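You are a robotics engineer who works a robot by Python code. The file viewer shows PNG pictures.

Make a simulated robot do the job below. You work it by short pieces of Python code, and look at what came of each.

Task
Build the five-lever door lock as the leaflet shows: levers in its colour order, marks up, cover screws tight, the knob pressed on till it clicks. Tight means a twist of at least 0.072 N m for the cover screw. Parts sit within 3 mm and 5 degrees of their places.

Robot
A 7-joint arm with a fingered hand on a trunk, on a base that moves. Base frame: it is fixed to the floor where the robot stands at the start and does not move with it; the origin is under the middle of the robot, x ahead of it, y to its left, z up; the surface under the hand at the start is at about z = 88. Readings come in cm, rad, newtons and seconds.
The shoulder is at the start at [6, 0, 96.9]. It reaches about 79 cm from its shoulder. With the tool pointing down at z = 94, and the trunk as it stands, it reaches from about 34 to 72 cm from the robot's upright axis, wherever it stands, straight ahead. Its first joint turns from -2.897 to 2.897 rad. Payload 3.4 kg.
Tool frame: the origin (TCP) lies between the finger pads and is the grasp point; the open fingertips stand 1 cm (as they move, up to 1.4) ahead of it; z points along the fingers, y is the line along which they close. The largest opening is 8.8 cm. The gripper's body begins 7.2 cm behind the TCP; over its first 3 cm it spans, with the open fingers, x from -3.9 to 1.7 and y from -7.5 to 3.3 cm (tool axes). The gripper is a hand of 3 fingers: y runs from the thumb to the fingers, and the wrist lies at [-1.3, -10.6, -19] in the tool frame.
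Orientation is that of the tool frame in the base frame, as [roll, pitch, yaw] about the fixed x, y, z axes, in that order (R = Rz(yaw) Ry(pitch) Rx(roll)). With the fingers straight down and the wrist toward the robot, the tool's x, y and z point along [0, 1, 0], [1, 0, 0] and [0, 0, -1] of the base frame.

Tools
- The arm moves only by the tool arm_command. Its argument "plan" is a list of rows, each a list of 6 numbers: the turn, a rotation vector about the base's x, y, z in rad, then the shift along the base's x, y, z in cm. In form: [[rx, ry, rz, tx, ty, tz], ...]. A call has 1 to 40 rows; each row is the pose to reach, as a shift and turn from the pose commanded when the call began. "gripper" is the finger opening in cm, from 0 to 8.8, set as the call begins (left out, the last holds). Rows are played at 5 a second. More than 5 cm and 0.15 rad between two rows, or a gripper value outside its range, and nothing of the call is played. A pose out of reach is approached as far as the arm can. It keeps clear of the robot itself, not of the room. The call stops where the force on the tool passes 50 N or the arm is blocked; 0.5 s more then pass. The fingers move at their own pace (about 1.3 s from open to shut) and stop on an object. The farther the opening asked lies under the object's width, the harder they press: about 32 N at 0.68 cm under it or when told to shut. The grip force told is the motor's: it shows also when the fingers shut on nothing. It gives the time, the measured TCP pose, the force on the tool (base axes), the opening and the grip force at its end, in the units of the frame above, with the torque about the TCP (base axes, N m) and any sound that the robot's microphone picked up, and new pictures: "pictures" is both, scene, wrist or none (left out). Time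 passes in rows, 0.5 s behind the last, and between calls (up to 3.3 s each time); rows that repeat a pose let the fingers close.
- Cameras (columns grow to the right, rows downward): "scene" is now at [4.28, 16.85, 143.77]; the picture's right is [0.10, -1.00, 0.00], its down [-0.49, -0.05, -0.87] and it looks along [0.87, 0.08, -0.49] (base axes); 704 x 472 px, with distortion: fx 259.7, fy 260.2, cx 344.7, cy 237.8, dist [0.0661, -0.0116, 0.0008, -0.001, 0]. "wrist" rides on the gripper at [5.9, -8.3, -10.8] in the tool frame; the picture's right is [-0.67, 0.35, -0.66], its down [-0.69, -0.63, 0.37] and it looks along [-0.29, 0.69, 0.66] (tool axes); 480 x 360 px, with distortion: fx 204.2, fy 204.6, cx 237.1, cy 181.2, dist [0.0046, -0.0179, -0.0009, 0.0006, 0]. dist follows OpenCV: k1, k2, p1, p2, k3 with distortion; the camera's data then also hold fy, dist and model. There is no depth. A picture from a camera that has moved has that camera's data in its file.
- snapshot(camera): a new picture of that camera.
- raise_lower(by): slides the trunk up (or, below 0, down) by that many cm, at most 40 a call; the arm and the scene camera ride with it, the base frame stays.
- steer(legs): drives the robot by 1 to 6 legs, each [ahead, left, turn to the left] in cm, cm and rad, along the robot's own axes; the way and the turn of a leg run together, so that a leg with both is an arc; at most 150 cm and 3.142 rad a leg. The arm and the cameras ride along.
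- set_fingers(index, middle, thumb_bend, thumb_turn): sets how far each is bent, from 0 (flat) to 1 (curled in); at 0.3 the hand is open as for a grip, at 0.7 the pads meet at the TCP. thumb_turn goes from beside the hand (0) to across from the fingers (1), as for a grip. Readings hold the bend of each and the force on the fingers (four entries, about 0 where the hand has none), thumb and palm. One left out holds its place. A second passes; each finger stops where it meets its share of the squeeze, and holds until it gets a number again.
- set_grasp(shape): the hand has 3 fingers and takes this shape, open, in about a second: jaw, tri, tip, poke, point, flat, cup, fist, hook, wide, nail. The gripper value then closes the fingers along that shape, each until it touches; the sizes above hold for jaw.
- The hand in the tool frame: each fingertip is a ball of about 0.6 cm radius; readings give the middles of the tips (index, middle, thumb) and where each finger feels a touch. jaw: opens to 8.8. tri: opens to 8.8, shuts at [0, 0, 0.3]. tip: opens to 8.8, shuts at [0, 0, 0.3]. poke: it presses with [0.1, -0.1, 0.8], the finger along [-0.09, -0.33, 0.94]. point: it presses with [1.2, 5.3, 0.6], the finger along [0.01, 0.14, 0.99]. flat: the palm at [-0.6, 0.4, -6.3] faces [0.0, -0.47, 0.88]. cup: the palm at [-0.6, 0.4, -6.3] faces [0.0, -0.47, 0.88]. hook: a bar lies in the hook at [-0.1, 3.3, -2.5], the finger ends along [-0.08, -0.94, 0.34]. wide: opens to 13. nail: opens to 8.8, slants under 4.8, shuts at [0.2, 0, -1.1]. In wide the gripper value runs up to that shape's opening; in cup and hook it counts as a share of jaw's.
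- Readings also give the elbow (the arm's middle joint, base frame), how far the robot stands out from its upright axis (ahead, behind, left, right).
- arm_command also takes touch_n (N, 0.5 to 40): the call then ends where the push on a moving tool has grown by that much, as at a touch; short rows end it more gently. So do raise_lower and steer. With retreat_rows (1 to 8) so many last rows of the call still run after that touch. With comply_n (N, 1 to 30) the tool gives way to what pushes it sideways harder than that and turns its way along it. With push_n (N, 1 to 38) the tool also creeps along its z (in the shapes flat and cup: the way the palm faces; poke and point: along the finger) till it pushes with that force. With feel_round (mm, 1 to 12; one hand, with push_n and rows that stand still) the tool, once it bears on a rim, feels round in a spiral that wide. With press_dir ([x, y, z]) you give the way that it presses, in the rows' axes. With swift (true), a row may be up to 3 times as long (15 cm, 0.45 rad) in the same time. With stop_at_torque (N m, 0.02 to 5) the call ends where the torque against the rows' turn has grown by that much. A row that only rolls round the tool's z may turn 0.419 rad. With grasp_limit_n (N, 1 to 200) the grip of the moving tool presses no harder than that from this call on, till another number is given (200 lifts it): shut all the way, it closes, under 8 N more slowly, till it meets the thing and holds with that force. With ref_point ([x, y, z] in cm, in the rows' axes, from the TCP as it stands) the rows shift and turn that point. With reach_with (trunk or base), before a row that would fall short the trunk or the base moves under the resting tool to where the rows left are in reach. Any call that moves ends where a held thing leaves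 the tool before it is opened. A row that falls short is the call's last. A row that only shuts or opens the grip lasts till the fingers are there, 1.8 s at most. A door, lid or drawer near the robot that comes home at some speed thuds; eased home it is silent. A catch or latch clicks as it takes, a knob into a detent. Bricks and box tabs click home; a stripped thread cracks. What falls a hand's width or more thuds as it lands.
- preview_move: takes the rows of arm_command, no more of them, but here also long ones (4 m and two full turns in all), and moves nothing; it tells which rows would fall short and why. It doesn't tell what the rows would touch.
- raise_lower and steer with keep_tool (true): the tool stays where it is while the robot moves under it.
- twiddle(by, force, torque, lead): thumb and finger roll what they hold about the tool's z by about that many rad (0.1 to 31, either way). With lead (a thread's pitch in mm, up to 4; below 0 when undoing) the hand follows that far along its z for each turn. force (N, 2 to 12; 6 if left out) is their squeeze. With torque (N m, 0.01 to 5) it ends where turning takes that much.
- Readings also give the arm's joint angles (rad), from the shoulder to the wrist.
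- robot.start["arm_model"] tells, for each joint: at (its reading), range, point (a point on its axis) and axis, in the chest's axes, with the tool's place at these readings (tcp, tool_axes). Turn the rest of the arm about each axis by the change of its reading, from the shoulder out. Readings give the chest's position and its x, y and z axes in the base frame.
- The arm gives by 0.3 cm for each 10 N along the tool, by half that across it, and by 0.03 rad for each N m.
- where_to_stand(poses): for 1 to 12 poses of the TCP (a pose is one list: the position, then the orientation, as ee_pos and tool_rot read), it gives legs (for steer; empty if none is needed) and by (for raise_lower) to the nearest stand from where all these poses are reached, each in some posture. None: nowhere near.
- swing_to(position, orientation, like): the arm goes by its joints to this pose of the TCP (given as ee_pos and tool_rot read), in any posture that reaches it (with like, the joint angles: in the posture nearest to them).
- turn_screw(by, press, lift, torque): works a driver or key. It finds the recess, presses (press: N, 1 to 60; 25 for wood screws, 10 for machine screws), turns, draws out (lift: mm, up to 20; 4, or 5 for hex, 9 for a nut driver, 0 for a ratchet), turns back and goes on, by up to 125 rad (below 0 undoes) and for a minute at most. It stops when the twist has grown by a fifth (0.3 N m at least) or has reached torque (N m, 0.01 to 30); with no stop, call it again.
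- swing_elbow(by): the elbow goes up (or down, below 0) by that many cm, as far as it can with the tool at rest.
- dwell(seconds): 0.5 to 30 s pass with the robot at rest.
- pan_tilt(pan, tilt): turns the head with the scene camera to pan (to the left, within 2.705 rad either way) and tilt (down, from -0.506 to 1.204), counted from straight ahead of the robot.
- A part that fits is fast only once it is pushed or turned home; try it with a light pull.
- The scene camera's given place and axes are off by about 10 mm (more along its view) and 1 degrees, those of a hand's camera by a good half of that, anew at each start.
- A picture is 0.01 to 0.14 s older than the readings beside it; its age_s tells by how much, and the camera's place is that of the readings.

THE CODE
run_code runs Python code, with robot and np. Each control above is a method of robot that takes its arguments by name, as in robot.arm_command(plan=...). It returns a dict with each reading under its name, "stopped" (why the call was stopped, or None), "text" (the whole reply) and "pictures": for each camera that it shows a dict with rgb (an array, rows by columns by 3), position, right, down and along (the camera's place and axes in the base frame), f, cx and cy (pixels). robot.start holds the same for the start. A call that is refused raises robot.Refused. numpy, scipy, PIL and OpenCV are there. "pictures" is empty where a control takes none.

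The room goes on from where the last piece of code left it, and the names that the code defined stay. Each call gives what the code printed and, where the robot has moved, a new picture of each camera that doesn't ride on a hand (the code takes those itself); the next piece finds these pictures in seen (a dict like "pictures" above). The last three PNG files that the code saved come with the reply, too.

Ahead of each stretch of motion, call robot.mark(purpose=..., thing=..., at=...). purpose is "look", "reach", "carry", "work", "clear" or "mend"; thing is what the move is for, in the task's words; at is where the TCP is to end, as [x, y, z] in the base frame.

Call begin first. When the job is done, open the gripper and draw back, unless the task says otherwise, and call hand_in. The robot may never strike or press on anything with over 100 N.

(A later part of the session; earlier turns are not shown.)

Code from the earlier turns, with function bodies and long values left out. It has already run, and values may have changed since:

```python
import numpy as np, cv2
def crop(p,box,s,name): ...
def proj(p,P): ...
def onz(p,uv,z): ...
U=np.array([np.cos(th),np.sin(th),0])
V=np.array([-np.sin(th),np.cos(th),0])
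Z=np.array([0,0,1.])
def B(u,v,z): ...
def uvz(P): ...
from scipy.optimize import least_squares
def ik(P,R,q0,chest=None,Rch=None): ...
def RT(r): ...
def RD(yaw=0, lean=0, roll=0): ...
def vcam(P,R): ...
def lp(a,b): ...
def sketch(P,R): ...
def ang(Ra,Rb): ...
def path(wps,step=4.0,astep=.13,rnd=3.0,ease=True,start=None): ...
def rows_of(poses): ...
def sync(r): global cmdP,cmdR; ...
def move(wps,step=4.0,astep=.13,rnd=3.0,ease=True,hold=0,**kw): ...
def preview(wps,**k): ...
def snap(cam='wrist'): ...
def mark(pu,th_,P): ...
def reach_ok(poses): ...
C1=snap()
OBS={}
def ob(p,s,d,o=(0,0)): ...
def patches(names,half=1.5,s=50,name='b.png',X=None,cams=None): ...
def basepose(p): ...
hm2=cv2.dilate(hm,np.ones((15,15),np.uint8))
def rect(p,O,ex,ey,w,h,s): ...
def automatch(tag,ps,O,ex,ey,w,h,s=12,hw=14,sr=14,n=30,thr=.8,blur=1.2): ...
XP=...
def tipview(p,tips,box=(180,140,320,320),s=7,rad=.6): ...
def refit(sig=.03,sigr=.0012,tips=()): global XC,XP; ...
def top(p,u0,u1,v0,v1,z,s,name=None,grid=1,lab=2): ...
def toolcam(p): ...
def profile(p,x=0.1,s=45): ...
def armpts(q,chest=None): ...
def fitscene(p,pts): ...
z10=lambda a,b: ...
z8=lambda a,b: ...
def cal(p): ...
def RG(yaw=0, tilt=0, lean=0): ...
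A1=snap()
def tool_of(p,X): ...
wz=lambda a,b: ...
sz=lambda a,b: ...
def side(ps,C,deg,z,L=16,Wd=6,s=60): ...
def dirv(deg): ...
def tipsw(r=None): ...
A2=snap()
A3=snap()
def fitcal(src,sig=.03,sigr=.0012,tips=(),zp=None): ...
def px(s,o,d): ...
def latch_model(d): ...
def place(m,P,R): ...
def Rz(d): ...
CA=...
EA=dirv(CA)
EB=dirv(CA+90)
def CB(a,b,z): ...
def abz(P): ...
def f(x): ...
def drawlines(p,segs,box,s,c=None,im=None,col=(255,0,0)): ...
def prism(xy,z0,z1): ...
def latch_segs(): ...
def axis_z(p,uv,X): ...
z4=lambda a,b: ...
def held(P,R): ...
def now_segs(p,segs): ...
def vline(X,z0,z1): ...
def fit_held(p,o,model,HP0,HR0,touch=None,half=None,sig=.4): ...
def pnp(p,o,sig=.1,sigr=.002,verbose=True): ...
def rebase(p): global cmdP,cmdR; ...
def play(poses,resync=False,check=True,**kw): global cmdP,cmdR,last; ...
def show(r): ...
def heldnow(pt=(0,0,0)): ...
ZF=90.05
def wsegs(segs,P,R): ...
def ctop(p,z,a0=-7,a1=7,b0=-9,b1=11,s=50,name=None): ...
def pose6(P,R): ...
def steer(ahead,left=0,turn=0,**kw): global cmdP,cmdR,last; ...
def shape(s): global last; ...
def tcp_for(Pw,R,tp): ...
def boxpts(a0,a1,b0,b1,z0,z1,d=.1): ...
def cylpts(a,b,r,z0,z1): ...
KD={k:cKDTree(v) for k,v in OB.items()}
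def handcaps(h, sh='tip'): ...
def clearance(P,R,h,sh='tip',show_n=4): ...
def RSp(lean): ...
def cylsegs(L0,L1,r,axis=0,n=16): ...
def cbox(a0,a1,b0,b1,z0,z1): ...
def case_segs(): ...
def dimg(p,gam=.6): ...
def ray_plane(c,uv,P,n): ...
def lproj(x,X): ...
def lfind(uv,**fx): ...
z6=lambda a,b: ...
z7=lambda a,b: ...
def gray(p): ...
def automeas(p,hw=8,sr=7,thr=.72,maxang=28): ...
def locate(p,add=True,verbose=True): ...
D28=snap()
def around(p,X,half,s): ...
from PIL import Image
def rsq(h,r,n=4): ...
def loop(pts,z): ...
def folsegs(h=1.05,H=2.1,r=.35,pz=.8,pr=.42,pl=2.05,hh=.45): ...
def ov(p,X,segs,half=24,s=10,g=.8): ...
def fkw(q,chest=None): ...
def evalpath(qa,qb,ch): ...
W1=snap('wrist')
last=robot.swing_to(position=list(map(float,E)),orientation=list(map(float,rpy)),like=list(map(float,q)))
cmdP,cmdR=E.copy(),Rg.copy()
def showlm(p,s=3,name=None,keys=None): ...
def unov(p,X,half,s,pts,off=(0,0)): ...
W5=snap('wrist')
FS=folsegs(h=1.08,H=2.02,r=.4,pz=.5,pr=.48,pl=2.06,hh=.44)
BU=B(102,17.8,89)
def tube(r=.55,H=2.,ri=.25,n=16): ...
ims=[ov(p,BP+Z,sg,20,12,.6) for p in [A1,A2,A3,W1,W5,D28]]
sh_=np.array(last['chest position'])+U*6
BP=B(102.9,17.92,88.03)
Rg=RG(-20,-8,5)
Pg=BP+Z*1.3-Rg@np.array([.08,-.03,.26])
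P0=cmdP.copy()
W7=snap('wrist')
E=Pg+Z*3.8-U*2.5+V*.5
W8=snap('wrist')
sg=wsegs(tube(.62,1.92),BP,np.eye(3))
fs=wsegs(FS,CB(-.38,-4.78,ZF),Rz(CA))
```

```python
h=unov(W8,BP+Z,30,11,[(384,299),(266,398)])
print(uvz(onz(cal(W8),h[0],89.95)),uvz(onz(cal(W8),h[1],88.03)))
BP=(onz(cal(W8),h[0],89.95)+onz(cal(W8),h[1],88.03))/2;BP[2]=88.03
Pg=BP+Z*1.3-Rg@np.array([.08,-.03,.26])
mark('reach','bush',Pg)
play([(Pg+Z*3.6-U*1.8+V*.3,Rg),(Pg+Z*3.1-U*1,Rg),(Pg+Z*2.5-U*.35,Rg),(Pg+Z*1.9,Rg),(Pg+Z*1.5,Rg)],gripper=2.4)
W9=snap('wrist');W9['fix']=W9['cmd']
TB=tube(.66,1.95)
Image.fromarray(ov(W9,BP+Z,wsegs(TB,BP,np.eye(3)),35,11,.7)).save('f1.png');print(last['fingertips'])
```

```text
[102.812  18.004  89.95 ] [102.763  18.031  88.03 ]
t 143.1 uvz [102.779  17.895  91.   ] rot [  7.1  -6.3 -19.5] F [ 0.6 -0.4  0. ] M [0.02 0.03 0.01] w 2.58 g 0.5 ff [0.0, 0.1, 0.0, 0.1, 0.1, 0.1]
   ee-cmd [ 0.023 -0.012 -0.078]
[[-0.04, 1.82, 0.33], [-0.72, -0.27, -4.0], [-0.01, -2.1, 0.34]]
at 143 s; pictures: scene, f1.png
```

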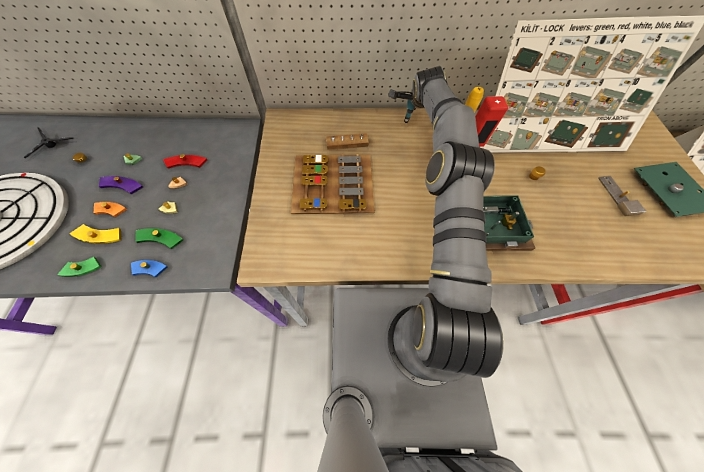

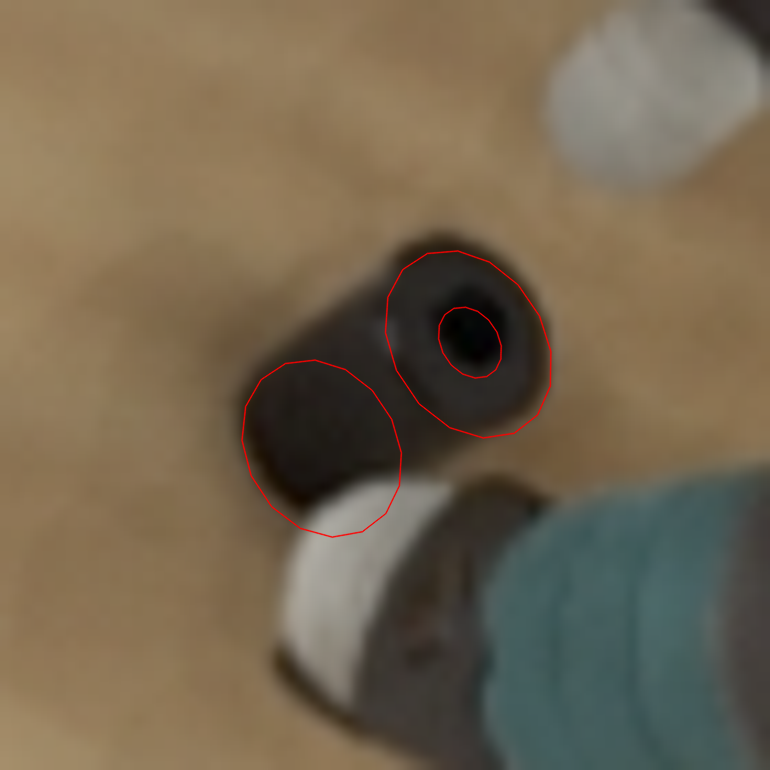

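```python
h=unov(W9,BP+Z,35,11,[(472,328)])
X=onz(cal(W9),h[0],89.98);print(uvz(X));BP=np.r_[(X*.7+BP*.3)[:2],88.03]
Pg=BP+Z*1.3-Rg@np.array([.06,-.03,.26])
play([(Pg+Z*.8,Rg),(Pg+Z*.25,Rg),(Pg,Rg)])
play([(Pg,Rg)],gripper=0.35,grasp_limit_n=6)
print(last['fingertips'],last['touch'])
W10=snap('wrist');W10['fix']=W10['cmd']
Image.fromarray(ov(W10,BP+Z,wsegs(TB,BP,np.eye(3)),35,11,.7)).save('f1.png')
```

```text
[102.894  18.007  89.98 ]
t 144.3 uvz [102.877  17.816  89.6  ] rot [  7.1  -6.3 -19.5] F [-0.1 -0.4 -0.5] M [ 0.02 -0.01 -0.01] w 2.43 g 0.1 ff [0.0, 0.0, 0.0, 0.0, 0.0, 0.0]
   ee-cmd [ 0.04  -0.101  0.019]
t 145.9 uvz [102.893  17.854  89.64 ] rot [  7.1  -6.3 -19.5] F [-0.3 -0.  -0.1] M [0.02 0.04 0.01] w 0.88 g 5.9 ff [5.8, 0.0, 0.0, 0.0, 5.9, 0.0]
   > mean force: [0.09, -0.21, 0.22]
   > touch: [[0.07, 0.63, 0.36], -, [-0.1, -0.68, 0.31]]
   ee-cmd [ 0.057 -0.064  0.059]
[[0.1, 1.0, 0.35], [-0.75, -0.26, -4.55], [-0.06, -1.17, 0.25]] [[0.07, 0.63, 0.36], None, [-0.1, -0.68, 0.31]]
at 146 s; pictures: scene, f1.png
```

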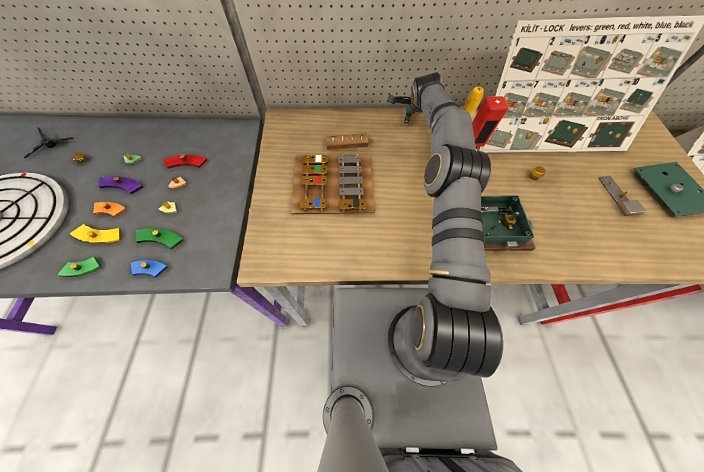

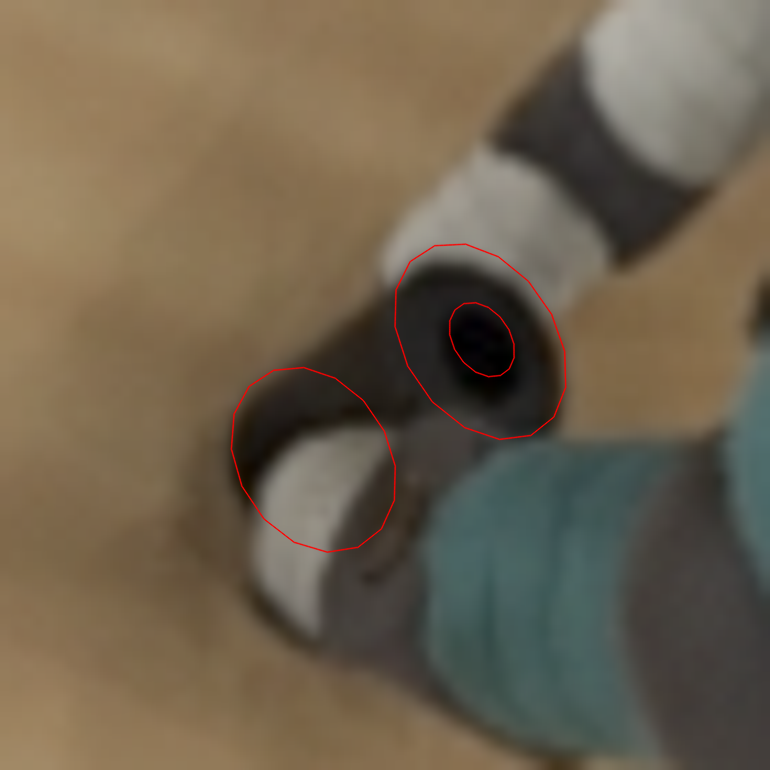

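```python
HR=Rg.T@Rz(-20);HP=Rg.T@(BP-Pg)+np.array([-.02,-.04,0])
PB=CB(-4.57,1.98,92.21)
Pp,Rp=held(PB+Z*1.3,Rz(88.5))
mark('carry','bush',Pp-Z*3.46)
move([(Pg+Z*4-U*1.5,Rg),(B(88,19,97),Rg),(B(72,16,99),RG(0,-8,5)),(Pp+Z*2+U*1+V*1,RG(80,-8,5)),(Pp,Rp)],step=4.6,rnd=5)
W11=snap('wrist');locate(W11,add=False)
showlm(W11,3,'l1.png')
print(last['fingertips'],last['touch'],last['joint angles'])
```

```text
t 151.7 uvz [58.501  3.698 95.03 ] rot [10.2  2.  88.6] F [ 0.5 -0.5  0.3] M [ 0.03 -0.02  0.01] w 0.79 g 6.6 ff [5.6, 0.1, 0.1, 0.1, 5.6, 0.0]
   > touch: [[0.12, 0.59, 0.33], -, [-0.08, -0.67, 0.34]]
   ee-cmd [-0.001  0.025 -0.037]
few landmarks ['bFL']
[[-0.05, 0.97, 0.35], [-0.67, -0.2, -4.87], [0.16, -1.08, 0.28]] [[0.12, 0.59, 0.33], None, [-0.08, -0.67, 0.34]] [1.761, 1.025, 1.328, 1.747, -0.342, 1.545, -1.782]
at 152 s; pictures: scene, l1.png
```

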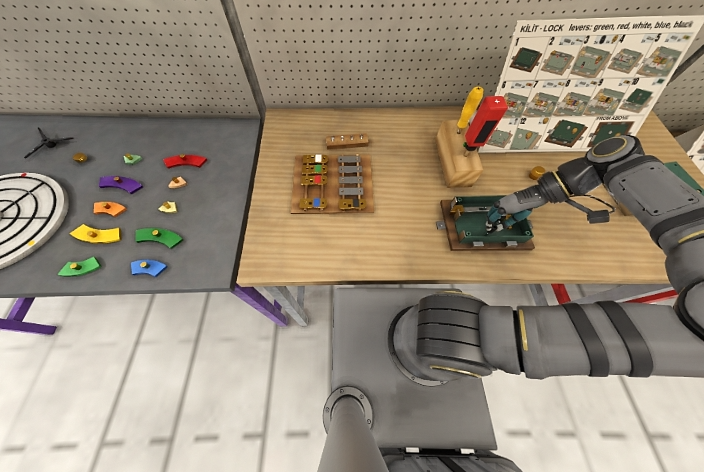

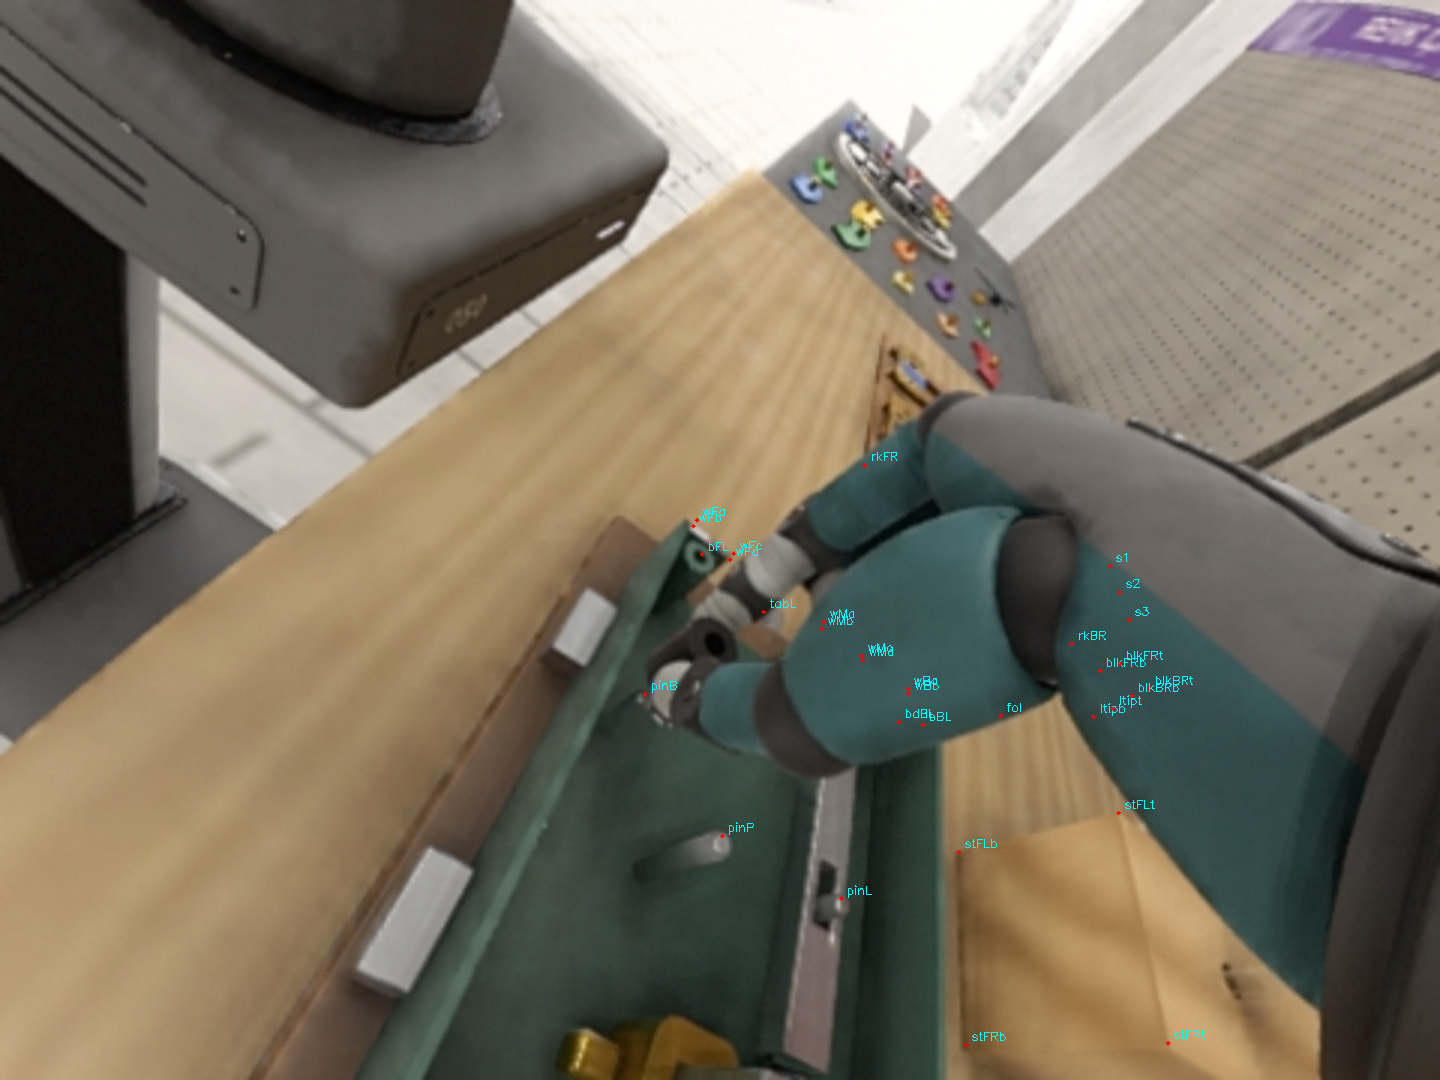

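```python
def lmgrid(p,keys,half=12,s=12,name='g.png',g=.7,cols=5):
    c=cal(p);d=dimg(p,g);tiles=[];p['_g']={}
    for i,k in enumerate(keys):
        uv=proj(c,XP[k]);o=np.array([int(round(uv[0]))-half,int(round(uv[1]))-half]);box=(o[0],o[1],o[0]+2*half,o[1]+2*half)
        im=drawlines(d,[],box,s);q=(uv+.5-o)*s-.5
        cv2.circle(im,(int(q[0]),int(q[1])),2,(255,0,0),-1);cv2.putText(im,k,(3,14),0,.5,(0,255,255),1)
        tiles.append(im);p['_g'][k]=(o,np.array([(i%cols)*2*half*s,(i//cols)*2*half*s]),s)
    while len(tiles)%cols: tiles.append(np.zeros_like(tiles[0]))
    Image.fromarray(np.vstack([np.hstack(tiles[i:i+cols]) for i in range(0,len(tiles),cols)])).save(name)
def lmread(p,d):
    return {k:(np.array(v,float)-p['_g'][k][1]+.5)/p['_g'][k][2]-.5+p['_g'][k][0] for k,v in d.items()}
W11['fix']=W11['cmd']
lmgrid(W11,['bFL','pinP','pinL','stFLb','stFRb','stFLt','stFRt','wFa','rkFR','pinB'])
Pf,Rf=W11['fix']
Image.fromarray(ov(W11,Pf+Rf@HP,wsegs(TB,Pf+Rf@HP,Rf@HR),32,12,.55)).save('f1.png')
```

```text
at 152 s; pictures: g.png, f1.png
```

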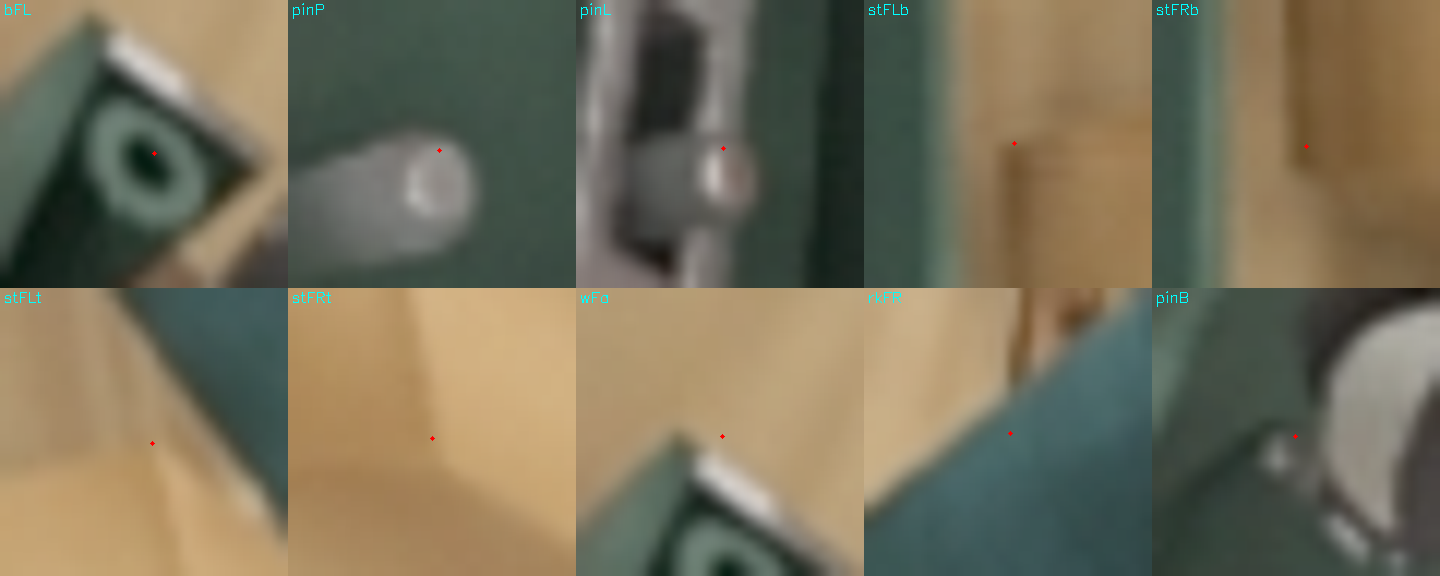

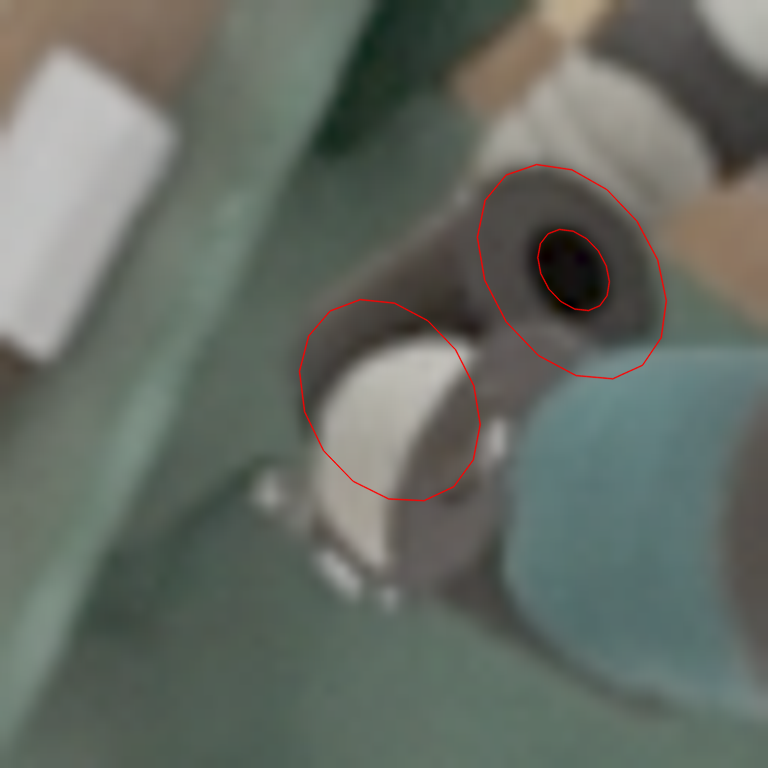

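```python
o=lmread(W11,dict(bFL=(146,163),pinP=(438,187),pinL=(731,177),stFLb=(1002,142),stFRb=(1300,170),stFLt=(158,447),stFRt=(446,468),pinB=(1295,464)))
pnp(W11,o,sig=.15,sigr=.004)
Pf,Rf=W11['fix'];print(abz(Pf+Rf@HP),abz(cmdP+cmdR@HP))
for k in ['bFL','pinP','pinL','pinB']: print(k,abz(XP[k]),abz(onz(cal(W11),o[k],XP[k][2])),len(OBS[k]))
```

```text
pnp [ 0.013  0.229 -0.089] [-0.039 -0.179 -0.284] {'bFL': [0.2, 0.0], 'pinP': [0.2, 0.1], 'pinL': [-0.3, 0.0], 'stFLb': [0.8, 1.0], 'stFRb': [0.6, -0.3], 'stFLt': [-0.2, 0.7], 'stFRt': [-0.3, -0.5], 'pinB': [-0.6, -0.4]}
[-4.546  2.237 93.383] [-4.57  1.98 93.51]
bFL [-4.923  6.872 92.915] [-4.939  6.859 92.915] 5
pinP [-1.956 -0.778 93.451] [-1.973 -0.782 93.451] 8
pinL [ 3.126  0.372 91.839] [ 3.158  0.39  91.839] 6
pinB [-4.557  1.99  92.214] [-4.501  1.987 92.214] 6
at 152 s; pictures: none, as the robot has not moved
```

```python
P0=cmdP-EB*.25-EA*.0
zs=[.6,.95,1.2,1.45,1.75,2.2,2.7,3.1,3.3,3.45,3.6]
mark('carry','bush',P0-Z*3.35)
r=play([(P0-Z*d,Rp) for d in zs],touch_n=3)
print(r['stopped'],'down',P0[2]-cmdP[2])
W12=snap('wrist');W12['fix']=(cmdP+W11['fix'][0]-W11['cmd'][0],W11['fix'][1])
Pf,Rf=W12['fix'];print(abz(Pf+Rf@HP))
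Image.fromarray(ov(W12,Pf+Rf@HP,wsegs(TB,Pf+Rf@HP,Rf@HR),40,11,.55)).save('f1.png')
```

```text
t 154.2 uvz [58.492  3.476 91.66 ] rot [10.2  2.  88.6] F [ 1.   1.  -0.4] M [ 0.03 -0.02  0.01] w 0.76 g 5.7 ff [6.7, 0.0, 0.1, 0.1, 5.4, 0.0]
   > touch: [[0.02, 0.68, 0.27], -, [-0.08, -0.67, 0.3]]
   ee-cmd [-0.013  0.053  0.193]
None down 3.5999999999999943
[-4.546  1.987 89.783]
at 154 s; pictures: scene, f1.png
```

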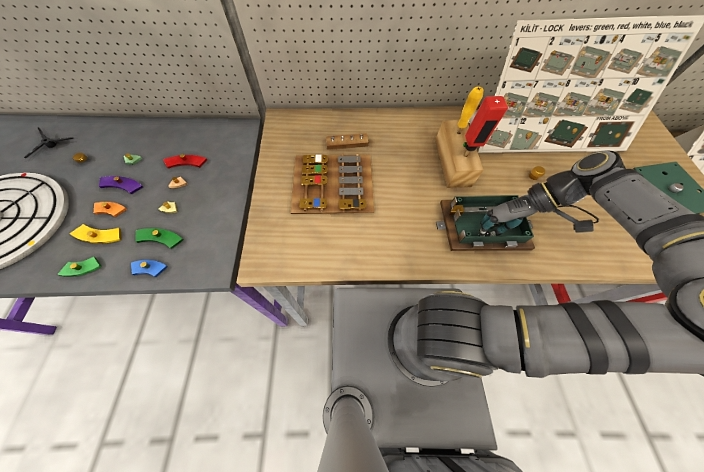

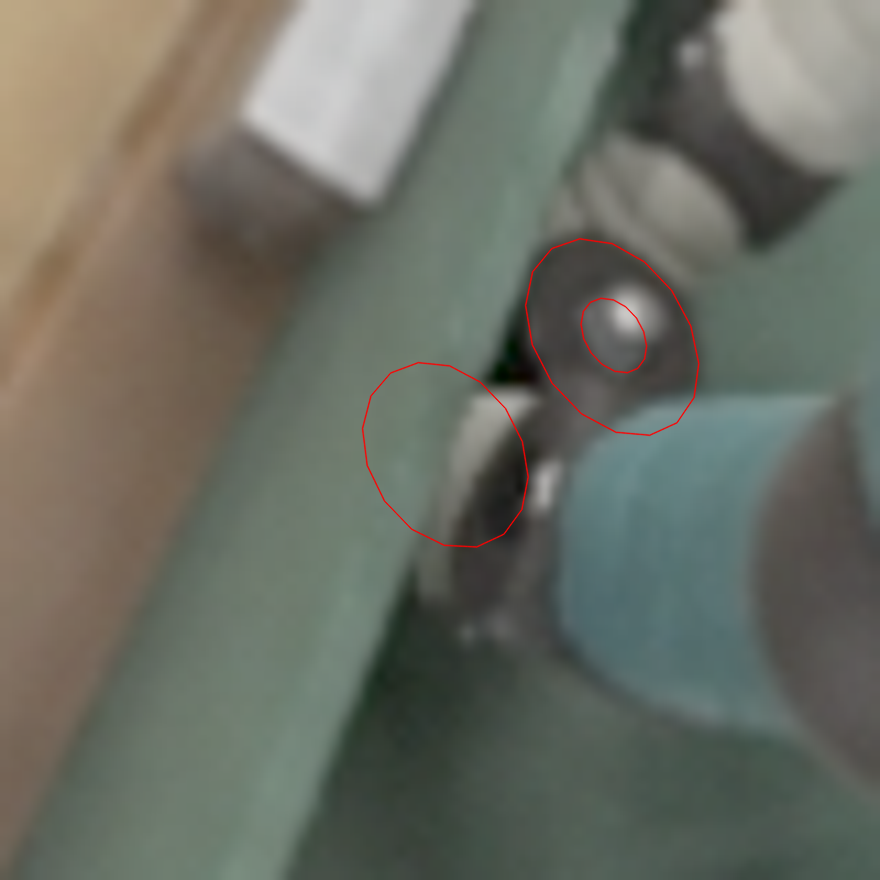

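```python
P0=cmdP.copy()
mark('clear','bush',P0+Z*8)
play([(P0,cmdR)],gripper=2.0)
play([(P0+Z*.6,cmdR),(P0+Z*2+EA*.1,cmdR),(P0+Z*4.5+EA*.6,cmdR),(P0+Z*7+EA*1.6,cmdR),(P0+Z*8+EA*2.4,cmdR)])
W13=snap('wrist');W13['fix']=(cmdP+W11['fix'][0]-W11['cmd'][0],W11['fix'][1])
Image.fromarray(ov(W13,CB(-4.57,1.98,91),wsegs(TB,CB(-4.57,1.98,ZF),np.eye(3)),30,11,.55)).save('f1.png')
mark('reach','bolt',B(73,-36,90))
steer(-3.5,-41)
S11=snap('scene')
```

```text
t 155.8 uvz [58.505  3.433 91.61 ] rot [10.2  2.  88.6] F [ 0.4 -0.7 -0.1] M [-0.01  0.01  0.02] w 2.04 g 0.1 ff [0.0, 0.1, 0.0, 0.0, 0.0, 0.0]
   > mean force: [0.05, 0.27, 0.15]
   ee-cmd [-0.     0.011  0.143]
t 157.4 uvz [60.835  3.459 99.53 ] rot [10.2  2.  88.6] F [-0.1 -0.4 -0.6] M [ 0.02  0.05 -0.03] w 2.02 g 0.0 ff [0.1, 0.1, 0.0, 0.1, 0.0, 0.1]
   ee-cmd [-0.07  -0.     0.063]
t 160.0 uvz [ 57.751 -37.468  99.48 ] rot [10.2  2.  88.6] F [0.4 0.2 0.3] M [-0.03 -0.02 -0.01] w 2.02 g 0.0 ff [0.0, 0.1, 0.1, 0.1, 0.0, 0.0]
chest [ 24.236 -18.957 107.25 ] [27.39, -14.57, 0.176]
at 160 s; pictures: scene, f1.png
```

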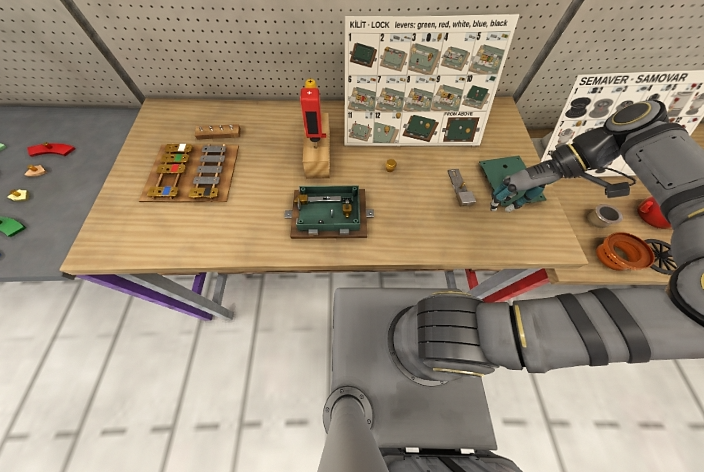

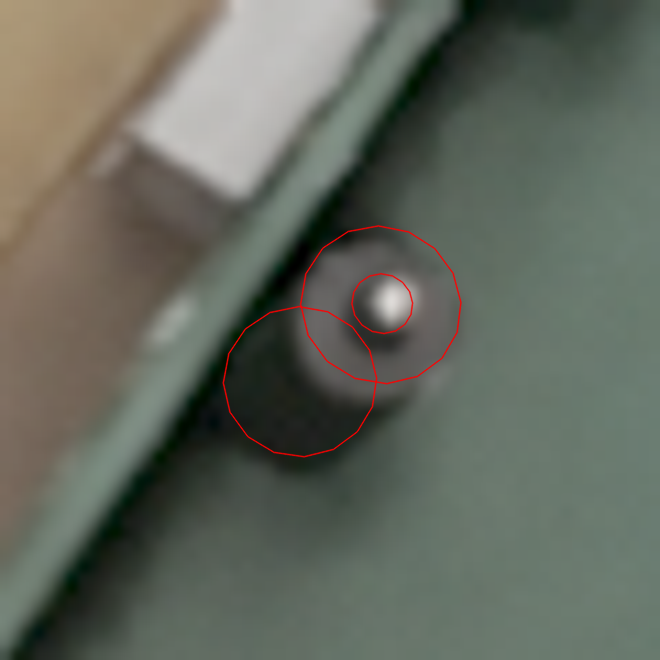

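```python
X1=snap('wrist');X1['fix']=X1['cmd']
BT=B(73,-36,88.7)
def views(X,dmax=70,cam='wrist'):
    out=[]
    for n in [n for n in globals() if isinstance(globals()[n],dict) and 'rgb' in globals()[n] and 'id' in globals()[n] and globals()[n]['cam']==cam and n not in('p','wr','q')]:
        p=globals()[n];c=cal(p);uv=proj(c,X);d=np.linalg.norm(c['position']-X)
        if 8<uv[0]<472 and 8<uv[1]<352 and (X-c['position'])@c['along']>d*.4 and not hm2[int(uv[1]),int(uv[0])] and d<dmax:
            out.append((round(d,1),n,np.round(uv).tolist(),np.round(uvz(c['position'])).tolist()))
    return sorted(out)
for v in views(BT,52): print(v)
Image.fromarray(X1['rgb']).resize((1200,900),Image.LANCZOS).save('a_wrist.png')
top(S11,62,86,-62,-12,88.5,28,'f1.png');
```

```text
(np.float64(30.7), 'X1', [284.0, 312.0], [53.0, -47.0, 110.0])
(np.float64(43.8), 'C1', [317.0, 292.0], [56.0, -3.0, 111.0])
(np.float64(45.0), 'W6', [382.0, 306.0], [54.0, 3.0, 103.0])
(np.float64(46.2), 'D6', [306.0, 317.0], [56.0, 6.0, 98.0])
(np.float64(46.3), 'D17', [307.0, 319.0], [57.0, 6.0, 98.0])
(np.float64(46.3), 'D18', [306.0, 319.0], [57.0, 6.0, 98.0])
(np.float64(46.3), 'D19', [304.0, 319.0], [57.0, 6.0, 98.0])
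(np.float64(46.3), 'W7', [360.0, 305.0], [54.0, 3.0, 106.0])
(np.float64(46.5), 'D5', [306.0, 319.0], [56.0, 7.0, 98.0])
(np.float64(46.6), 'D14', [303.0, 319.0], [56.0, 7.0, 98.0])
(np.float64(46.6), 'D15', [303.0, 319.0], [56.0, 7.0, 98.0])
(np.float64(46.6), 'D23', [308.0, 318.0], [56.0, 7.0, 98.0])
(np.float64(46.6), 'D24', [307.0, 319.0], [56.0, 7.0, 98.0])
(np.float64(46.7), 'D4', [296.0, 320.0], [57.0, 6.0, 99.0])
(np.float64(46.8), 'D16', [301.0, 318.0], [56.0, 7.0, 99.0])
(np.float64(46.8), 'W5', [352.0, 304.0], [55.0, 3.0, 107.0])
(np.float64(46.9), 'D13', [297.0, 319.0], [57.0, 7.0, 99.0])
(np.float64(47.0), 'D8', [299.0, 318.0], [56.0, 7.0, 99.0])
(np.float64(47.3), 'D26', [258.0, 304.0], [57.0, 8.0, 95.0])
(np.float64(47.4), 'D25', [256.0, 304.0], [57.0, 8.0, 95.0])
(np.float64(47.6), 'D20', [256.0, 305.0], [57.0, 8.0, 95.0])
(np.float64(47.6), 'D21', [258.0, 305.0], [57.0, 8.0, 95.0])
(np.float64(48.6), 'D27', [282.0, 316.0], [56.0, 8.0, 101.0])
(np.float64(48.8), 'D22', [282.0, 318.0], [56.0, 8.0, 101.0])
(np.float64(48.9), 'D7', [285.0, 317.0], [56.0, 8.0, 102.0])
at 160 s; pictures: a_wrist.png, f1.png
```

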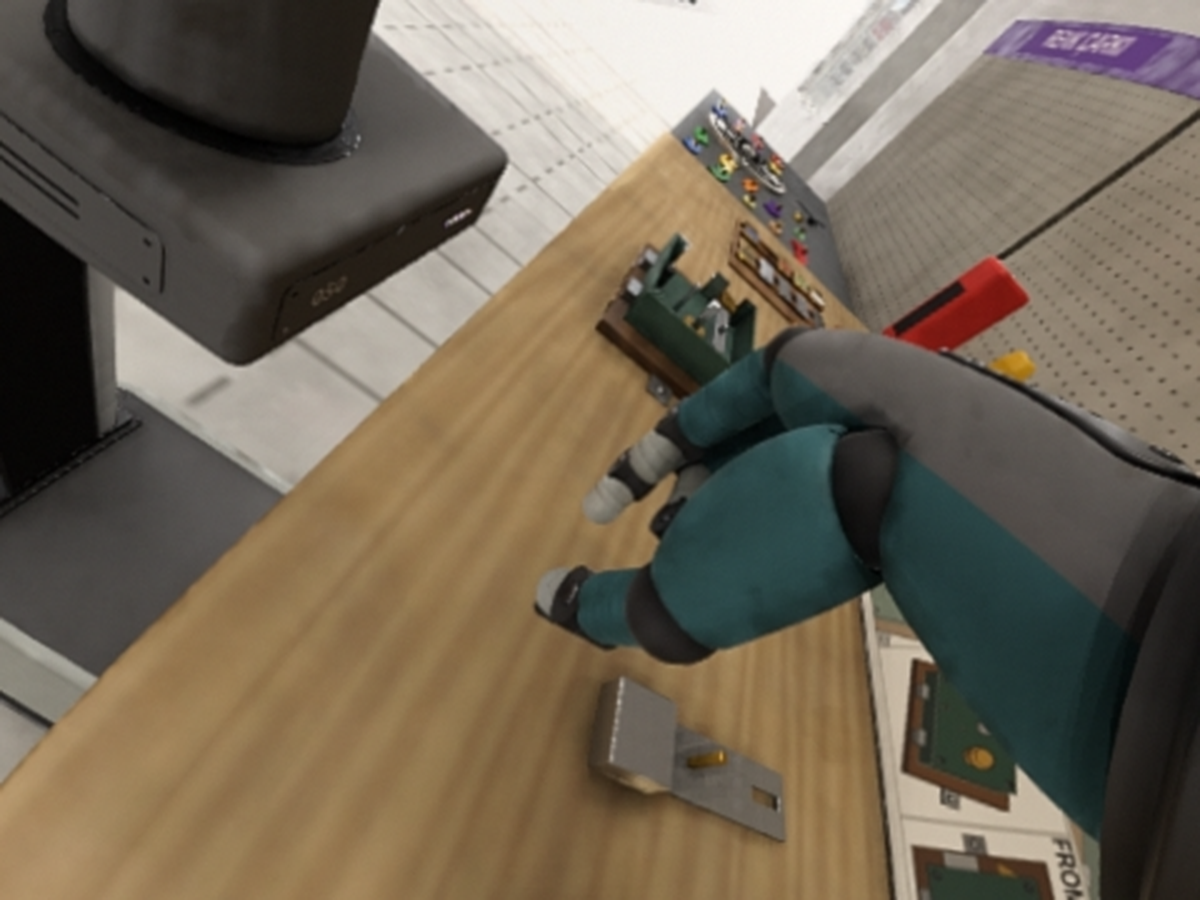

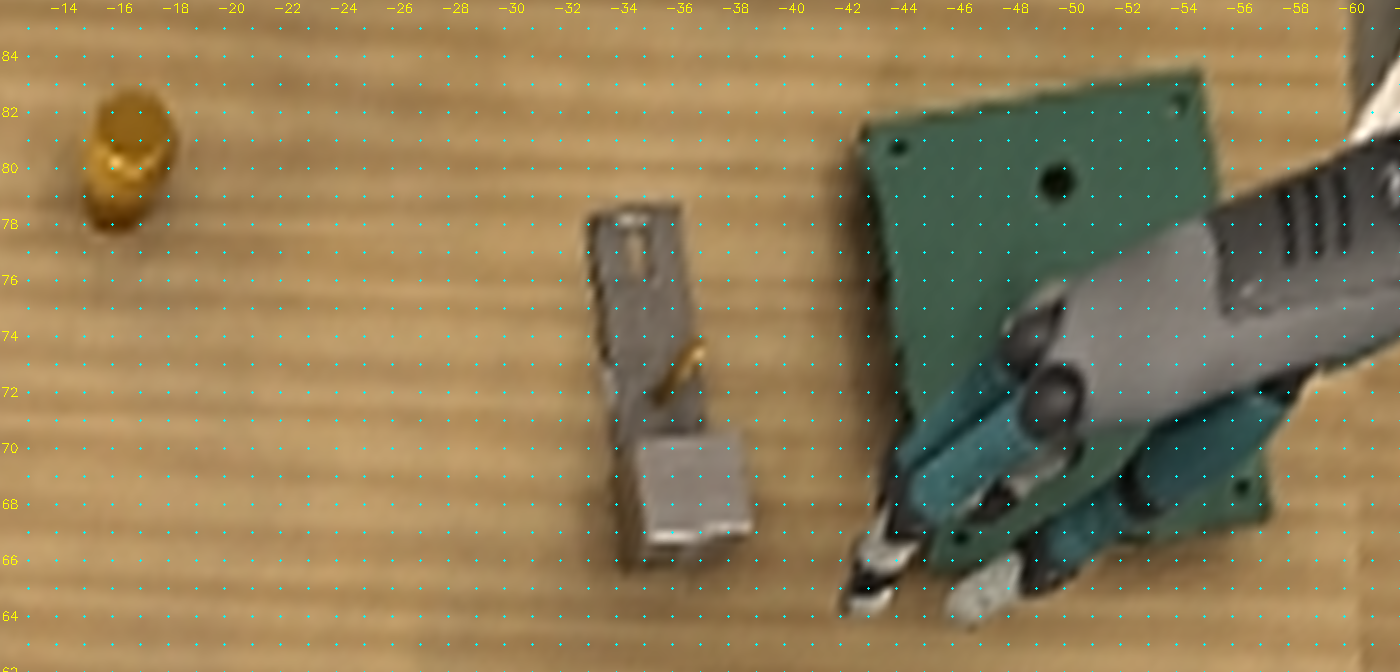

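```python
crop(X1,(225,260,325,345),13,'f1.png')
ims=[around(p,B(72,-36,89),42,8) for p in [C1,W5]]
Image.fromarray(np.hstack(ims)).save('f2.png')
print([ (n,np.round(proj(cal(globals()[n]),BT)),np.round(np.linalg.norm(cal(globals()[n])['position']-BT))) for n in ['L1','L2','C2','C3','W0']])
```

```text
[('L1', array([164., 444.]), np.float64(28.0)), ('L2', array([257., 470.]), np.float64(34.0)), ('C2', array([340., 441.]), np.float64(48.0)), ('C3', array([-10000., -10000.]), np.float64(56.0)), ('W0', array([235., 181.]), np.float64(55.0))]
at 160 s; pictures: f1.png, f2.png
```

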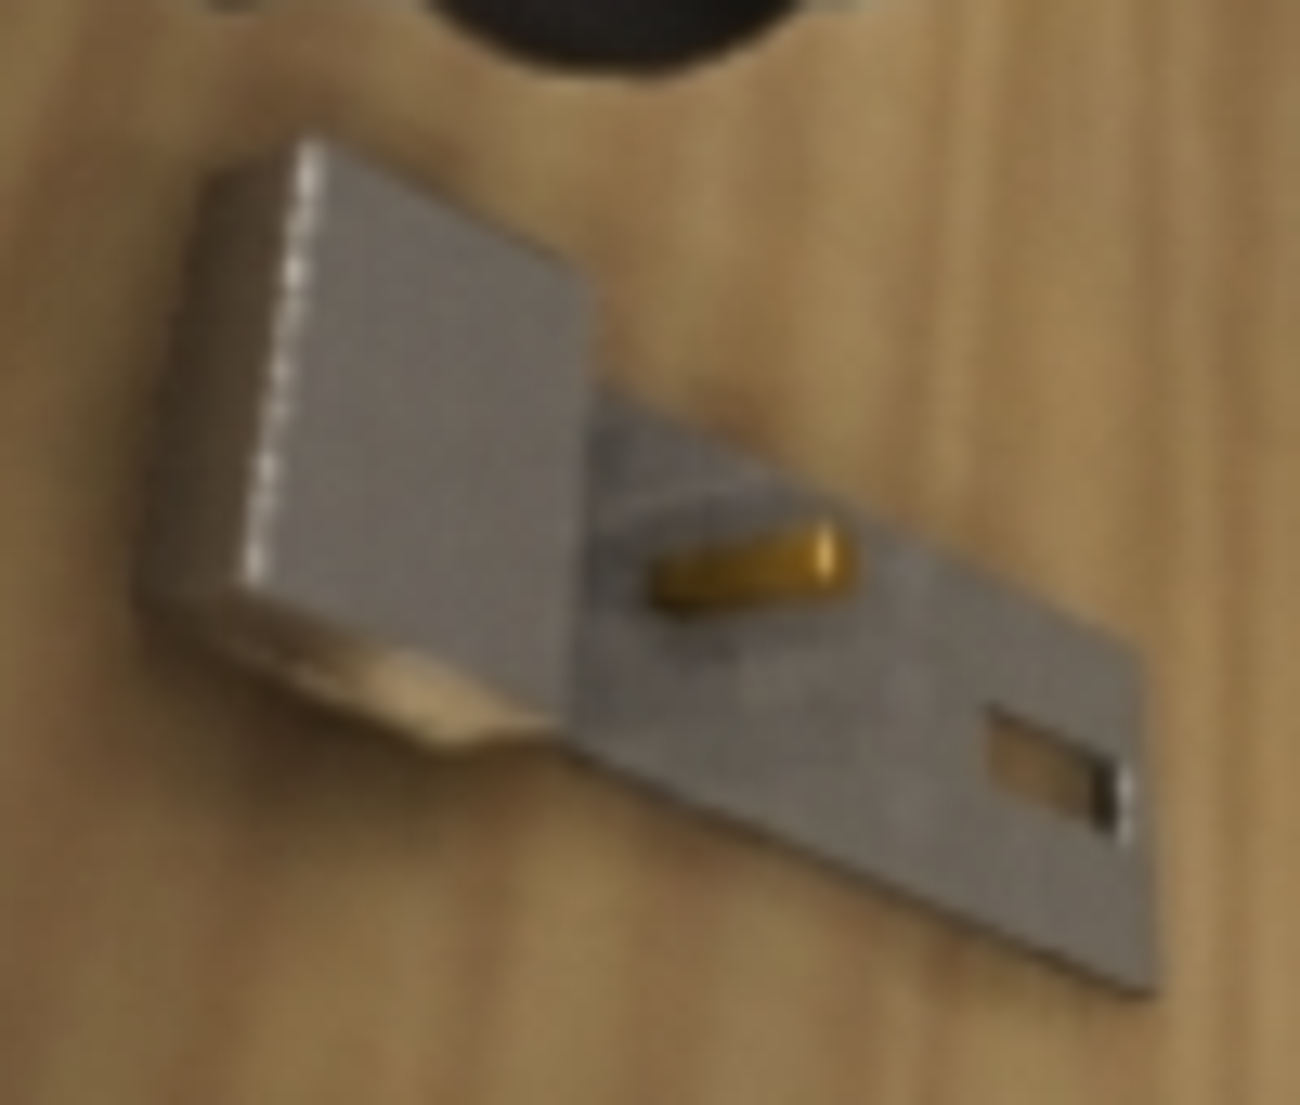

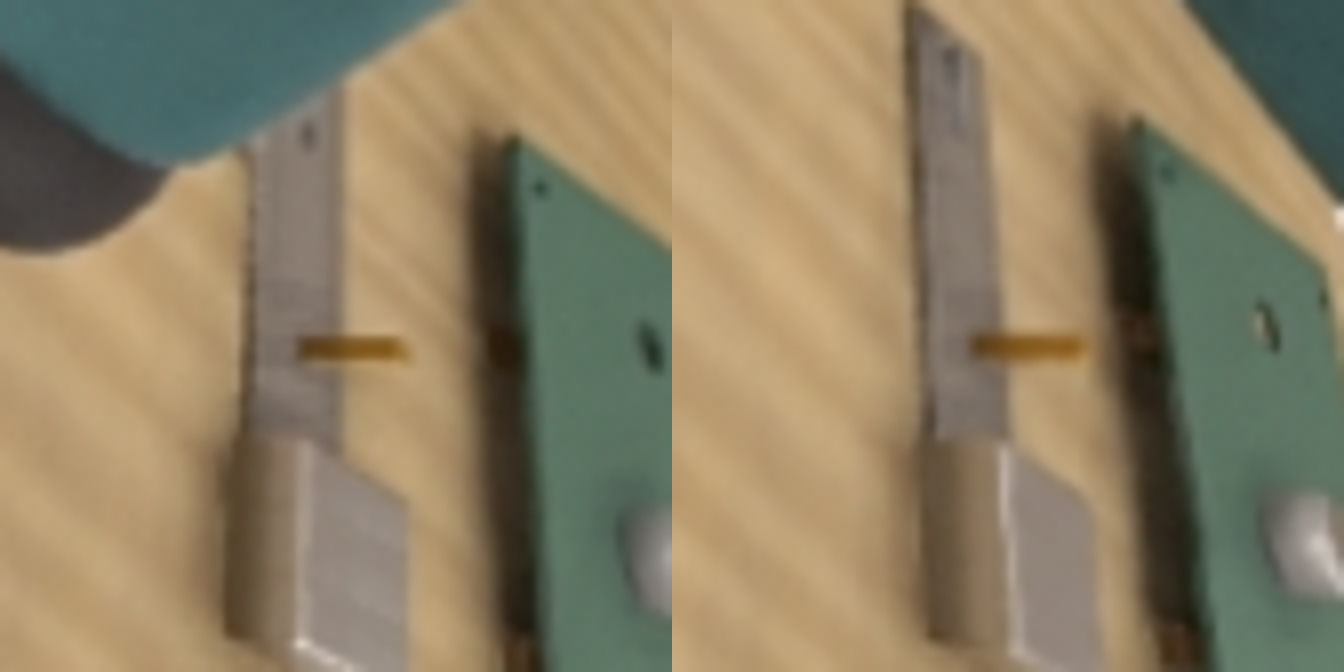

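```python
def boltpts(d):
    Lh,wh,hh,L,wp,t,s1,s2,ws,xs,hs=d
    return dict(htoL=(0,-wh,hh),htoR=(0,wh,hh),htiL=(-Lh,-wh,hh),htiR=(-Lh,wh,hh),hboL=(0,-wh,0),hboR=(0,wh,0),hbiR=(-Lh,wh,0),hbiL=(-Lh,-wh,0),
      tL=(-L,-wp,t),tR=(-L,wp,t),snL=(-s1,-ws,t),snR=(-s1,ws,t),sfL=(-s2,-ws,t),sfR=(-s2,ws,t),st=(-xs,0,hs),sb=(-xs,0,t),pL=(-Lh,-wp,t),pR=(-Lh,wp,t))
def boltsegs(d):
    Lh,wh,hh,L,wp,t,s1,s2,ws,xs,hs=d
    rect=lambda x0,x1,w:[(x0,-w),(x1,-w),(x1,w),(x0,w)]
    c=[(-xs+.24*np.cos(a),.24*np.sin(a)) for a in np.linspace(0,2*np.pi,10,endpoint=False)]
    s=loop(rect(-Lh,0,wh),0)+loop(rect(-Lh,0,wh),hh)+[(np.r_[p,0],np.r_[p,hh]) for p in rect(-Lh,0,wh)]
    return s+loop(rect(-L,-Lh,wp),t)+loop(rect(-s2,-s1,ws),t)+loop(c,t)+loop(c,hs)
def unc(o,s,d): return {k:(np.array(v,float)+.5)/s-.5+np.array(o) for k,v in d.items()}
def unov_d(p,X,half,s,d,off=(0,0)): return dict(zip(d,unov(p,X,half,s,list(d.values()),off)))
bo=[(X1,unc((225,260),13,dict(htoL=(312,132),htoR=(245,585),htiL=(597,278),htiR=(565,722),hboL=(203,180),hboR=(137,597),hbiR=(445,750),tL=(1140,652),tR=(1160,988),snL=(985,703),snR=(985,778),sfL=(1125,768),sfR=(1125,845),st=(838,558),sb=(668,590)))),
(W5,unov_d(W5,B(72,-36,89),42,8,dict(htiL=(1005,443),htiR=(1090,502),htoL=(1015,657),hboL=(925,635),tL=(917,3),tR=(980,55),st=(1085,347),sb=(975,345)),(672,0))),
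(C1,unov_d(C1,B(72,-36,89),42,8,dict(htiL=(305,440),htiR=(408,500),htoL=(298,645),hboL=(225,633),st=(407,350),sb=(300,347))))]
def fitbolt(bo,x0):
    def f(x):
        M=boltpts(x[3:14]);P=B(x[0],x[1],88.03);R=Rz(x[2]);e=[]
        for i,(p,o) in enumerate(bo):
            c=cal(p);off=x[14+3*i:17+3*i];e.append(off/.15)
            for k in o: e.append((proj(c,P+off+R@np.array(M[k]))-o[k])/.5)
        return np.concatenate(e)
    s=least_squares(f,np.r_[x0,np.zeros(3*len(bo))],loss='soft_l1');print(np.round(s.x,2),np.sqrt(np.mean(s.fun**2)));return s.x
xb=fitbolt(bo,[66,-36,190,3.5,1.8,1.8,12.6,1.5,.3,10,12,.35,5.6,2.7])
```

```text
[ 66.03 -36.3  187.1    3.49   1.87   1.66  12.75   1.53   0.29  10.25  12.37   0.34   5.8    2.65   0.12  -0.01  -0.01  -0.03   0.02  -0.01  -0.07  -0.01
  -0.03] 0.5364327023534043
at 160 s; pictures: none, as the robot has not moved
```

```python
BD=xb[3:14].copy();BS=boltsegs(BD);BM=boltpts(BD)
OP=B(xb[0]+.05,xb[1],88.03);OA=xb[2]
def boltgrasp(OP,OA):
    R=RG(OA-180,0,5);return OP+Rz(OA)@np.array([-1.75,0,1.07])-R@np.array([-.15,-.02,.28]),R
Pg,Rg=boltgrasp(OP,OA)
E=Pg+Z*5.2-U*1
mark('reach','bolt',Pg)
ps=path([(E,Rg)],step=4.0,astep=.145)
print(robot.preview_move(plan=rows_of(ps+[(Pg,Rg)]))['text'][:200])
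play(ps)
shape('jaw')
X2=snap('wrist');X2['fix']=X2['cmd']
im=drawlines(dimg(X2,.8),wsegs(BS,OP,Rz(OA)),(150,130,300,280),7);Image.fromarray(im).save('f1.png')
print(last['joint angles'])
```

```text
every row is in reach
fingertips at the last pose, as now bent (base frame): [[74.4, -23.2, 89.2], [72.5, -24.6, 93.3], [71.4, -24.2, 89.0]]
t 163.0 uvz [ 66.628 -36.017  94.65 ] rot [ 0.4 -4.9  7.2] F [ 0.4 -0.5 -0.3] M [ 0.03 -0.01  0.02] w 2.02 g 0.0 ff [0.1, 0.0, 0.0, 0.0, 0.0, 0.0]
   ee-cmd [-0.168 -0.082  0.069]
[1.909, 0.524, 1.353, 2.22, 0.077, 0.269, -0.923]
at 164 s; pictures: scene, f1.png
```

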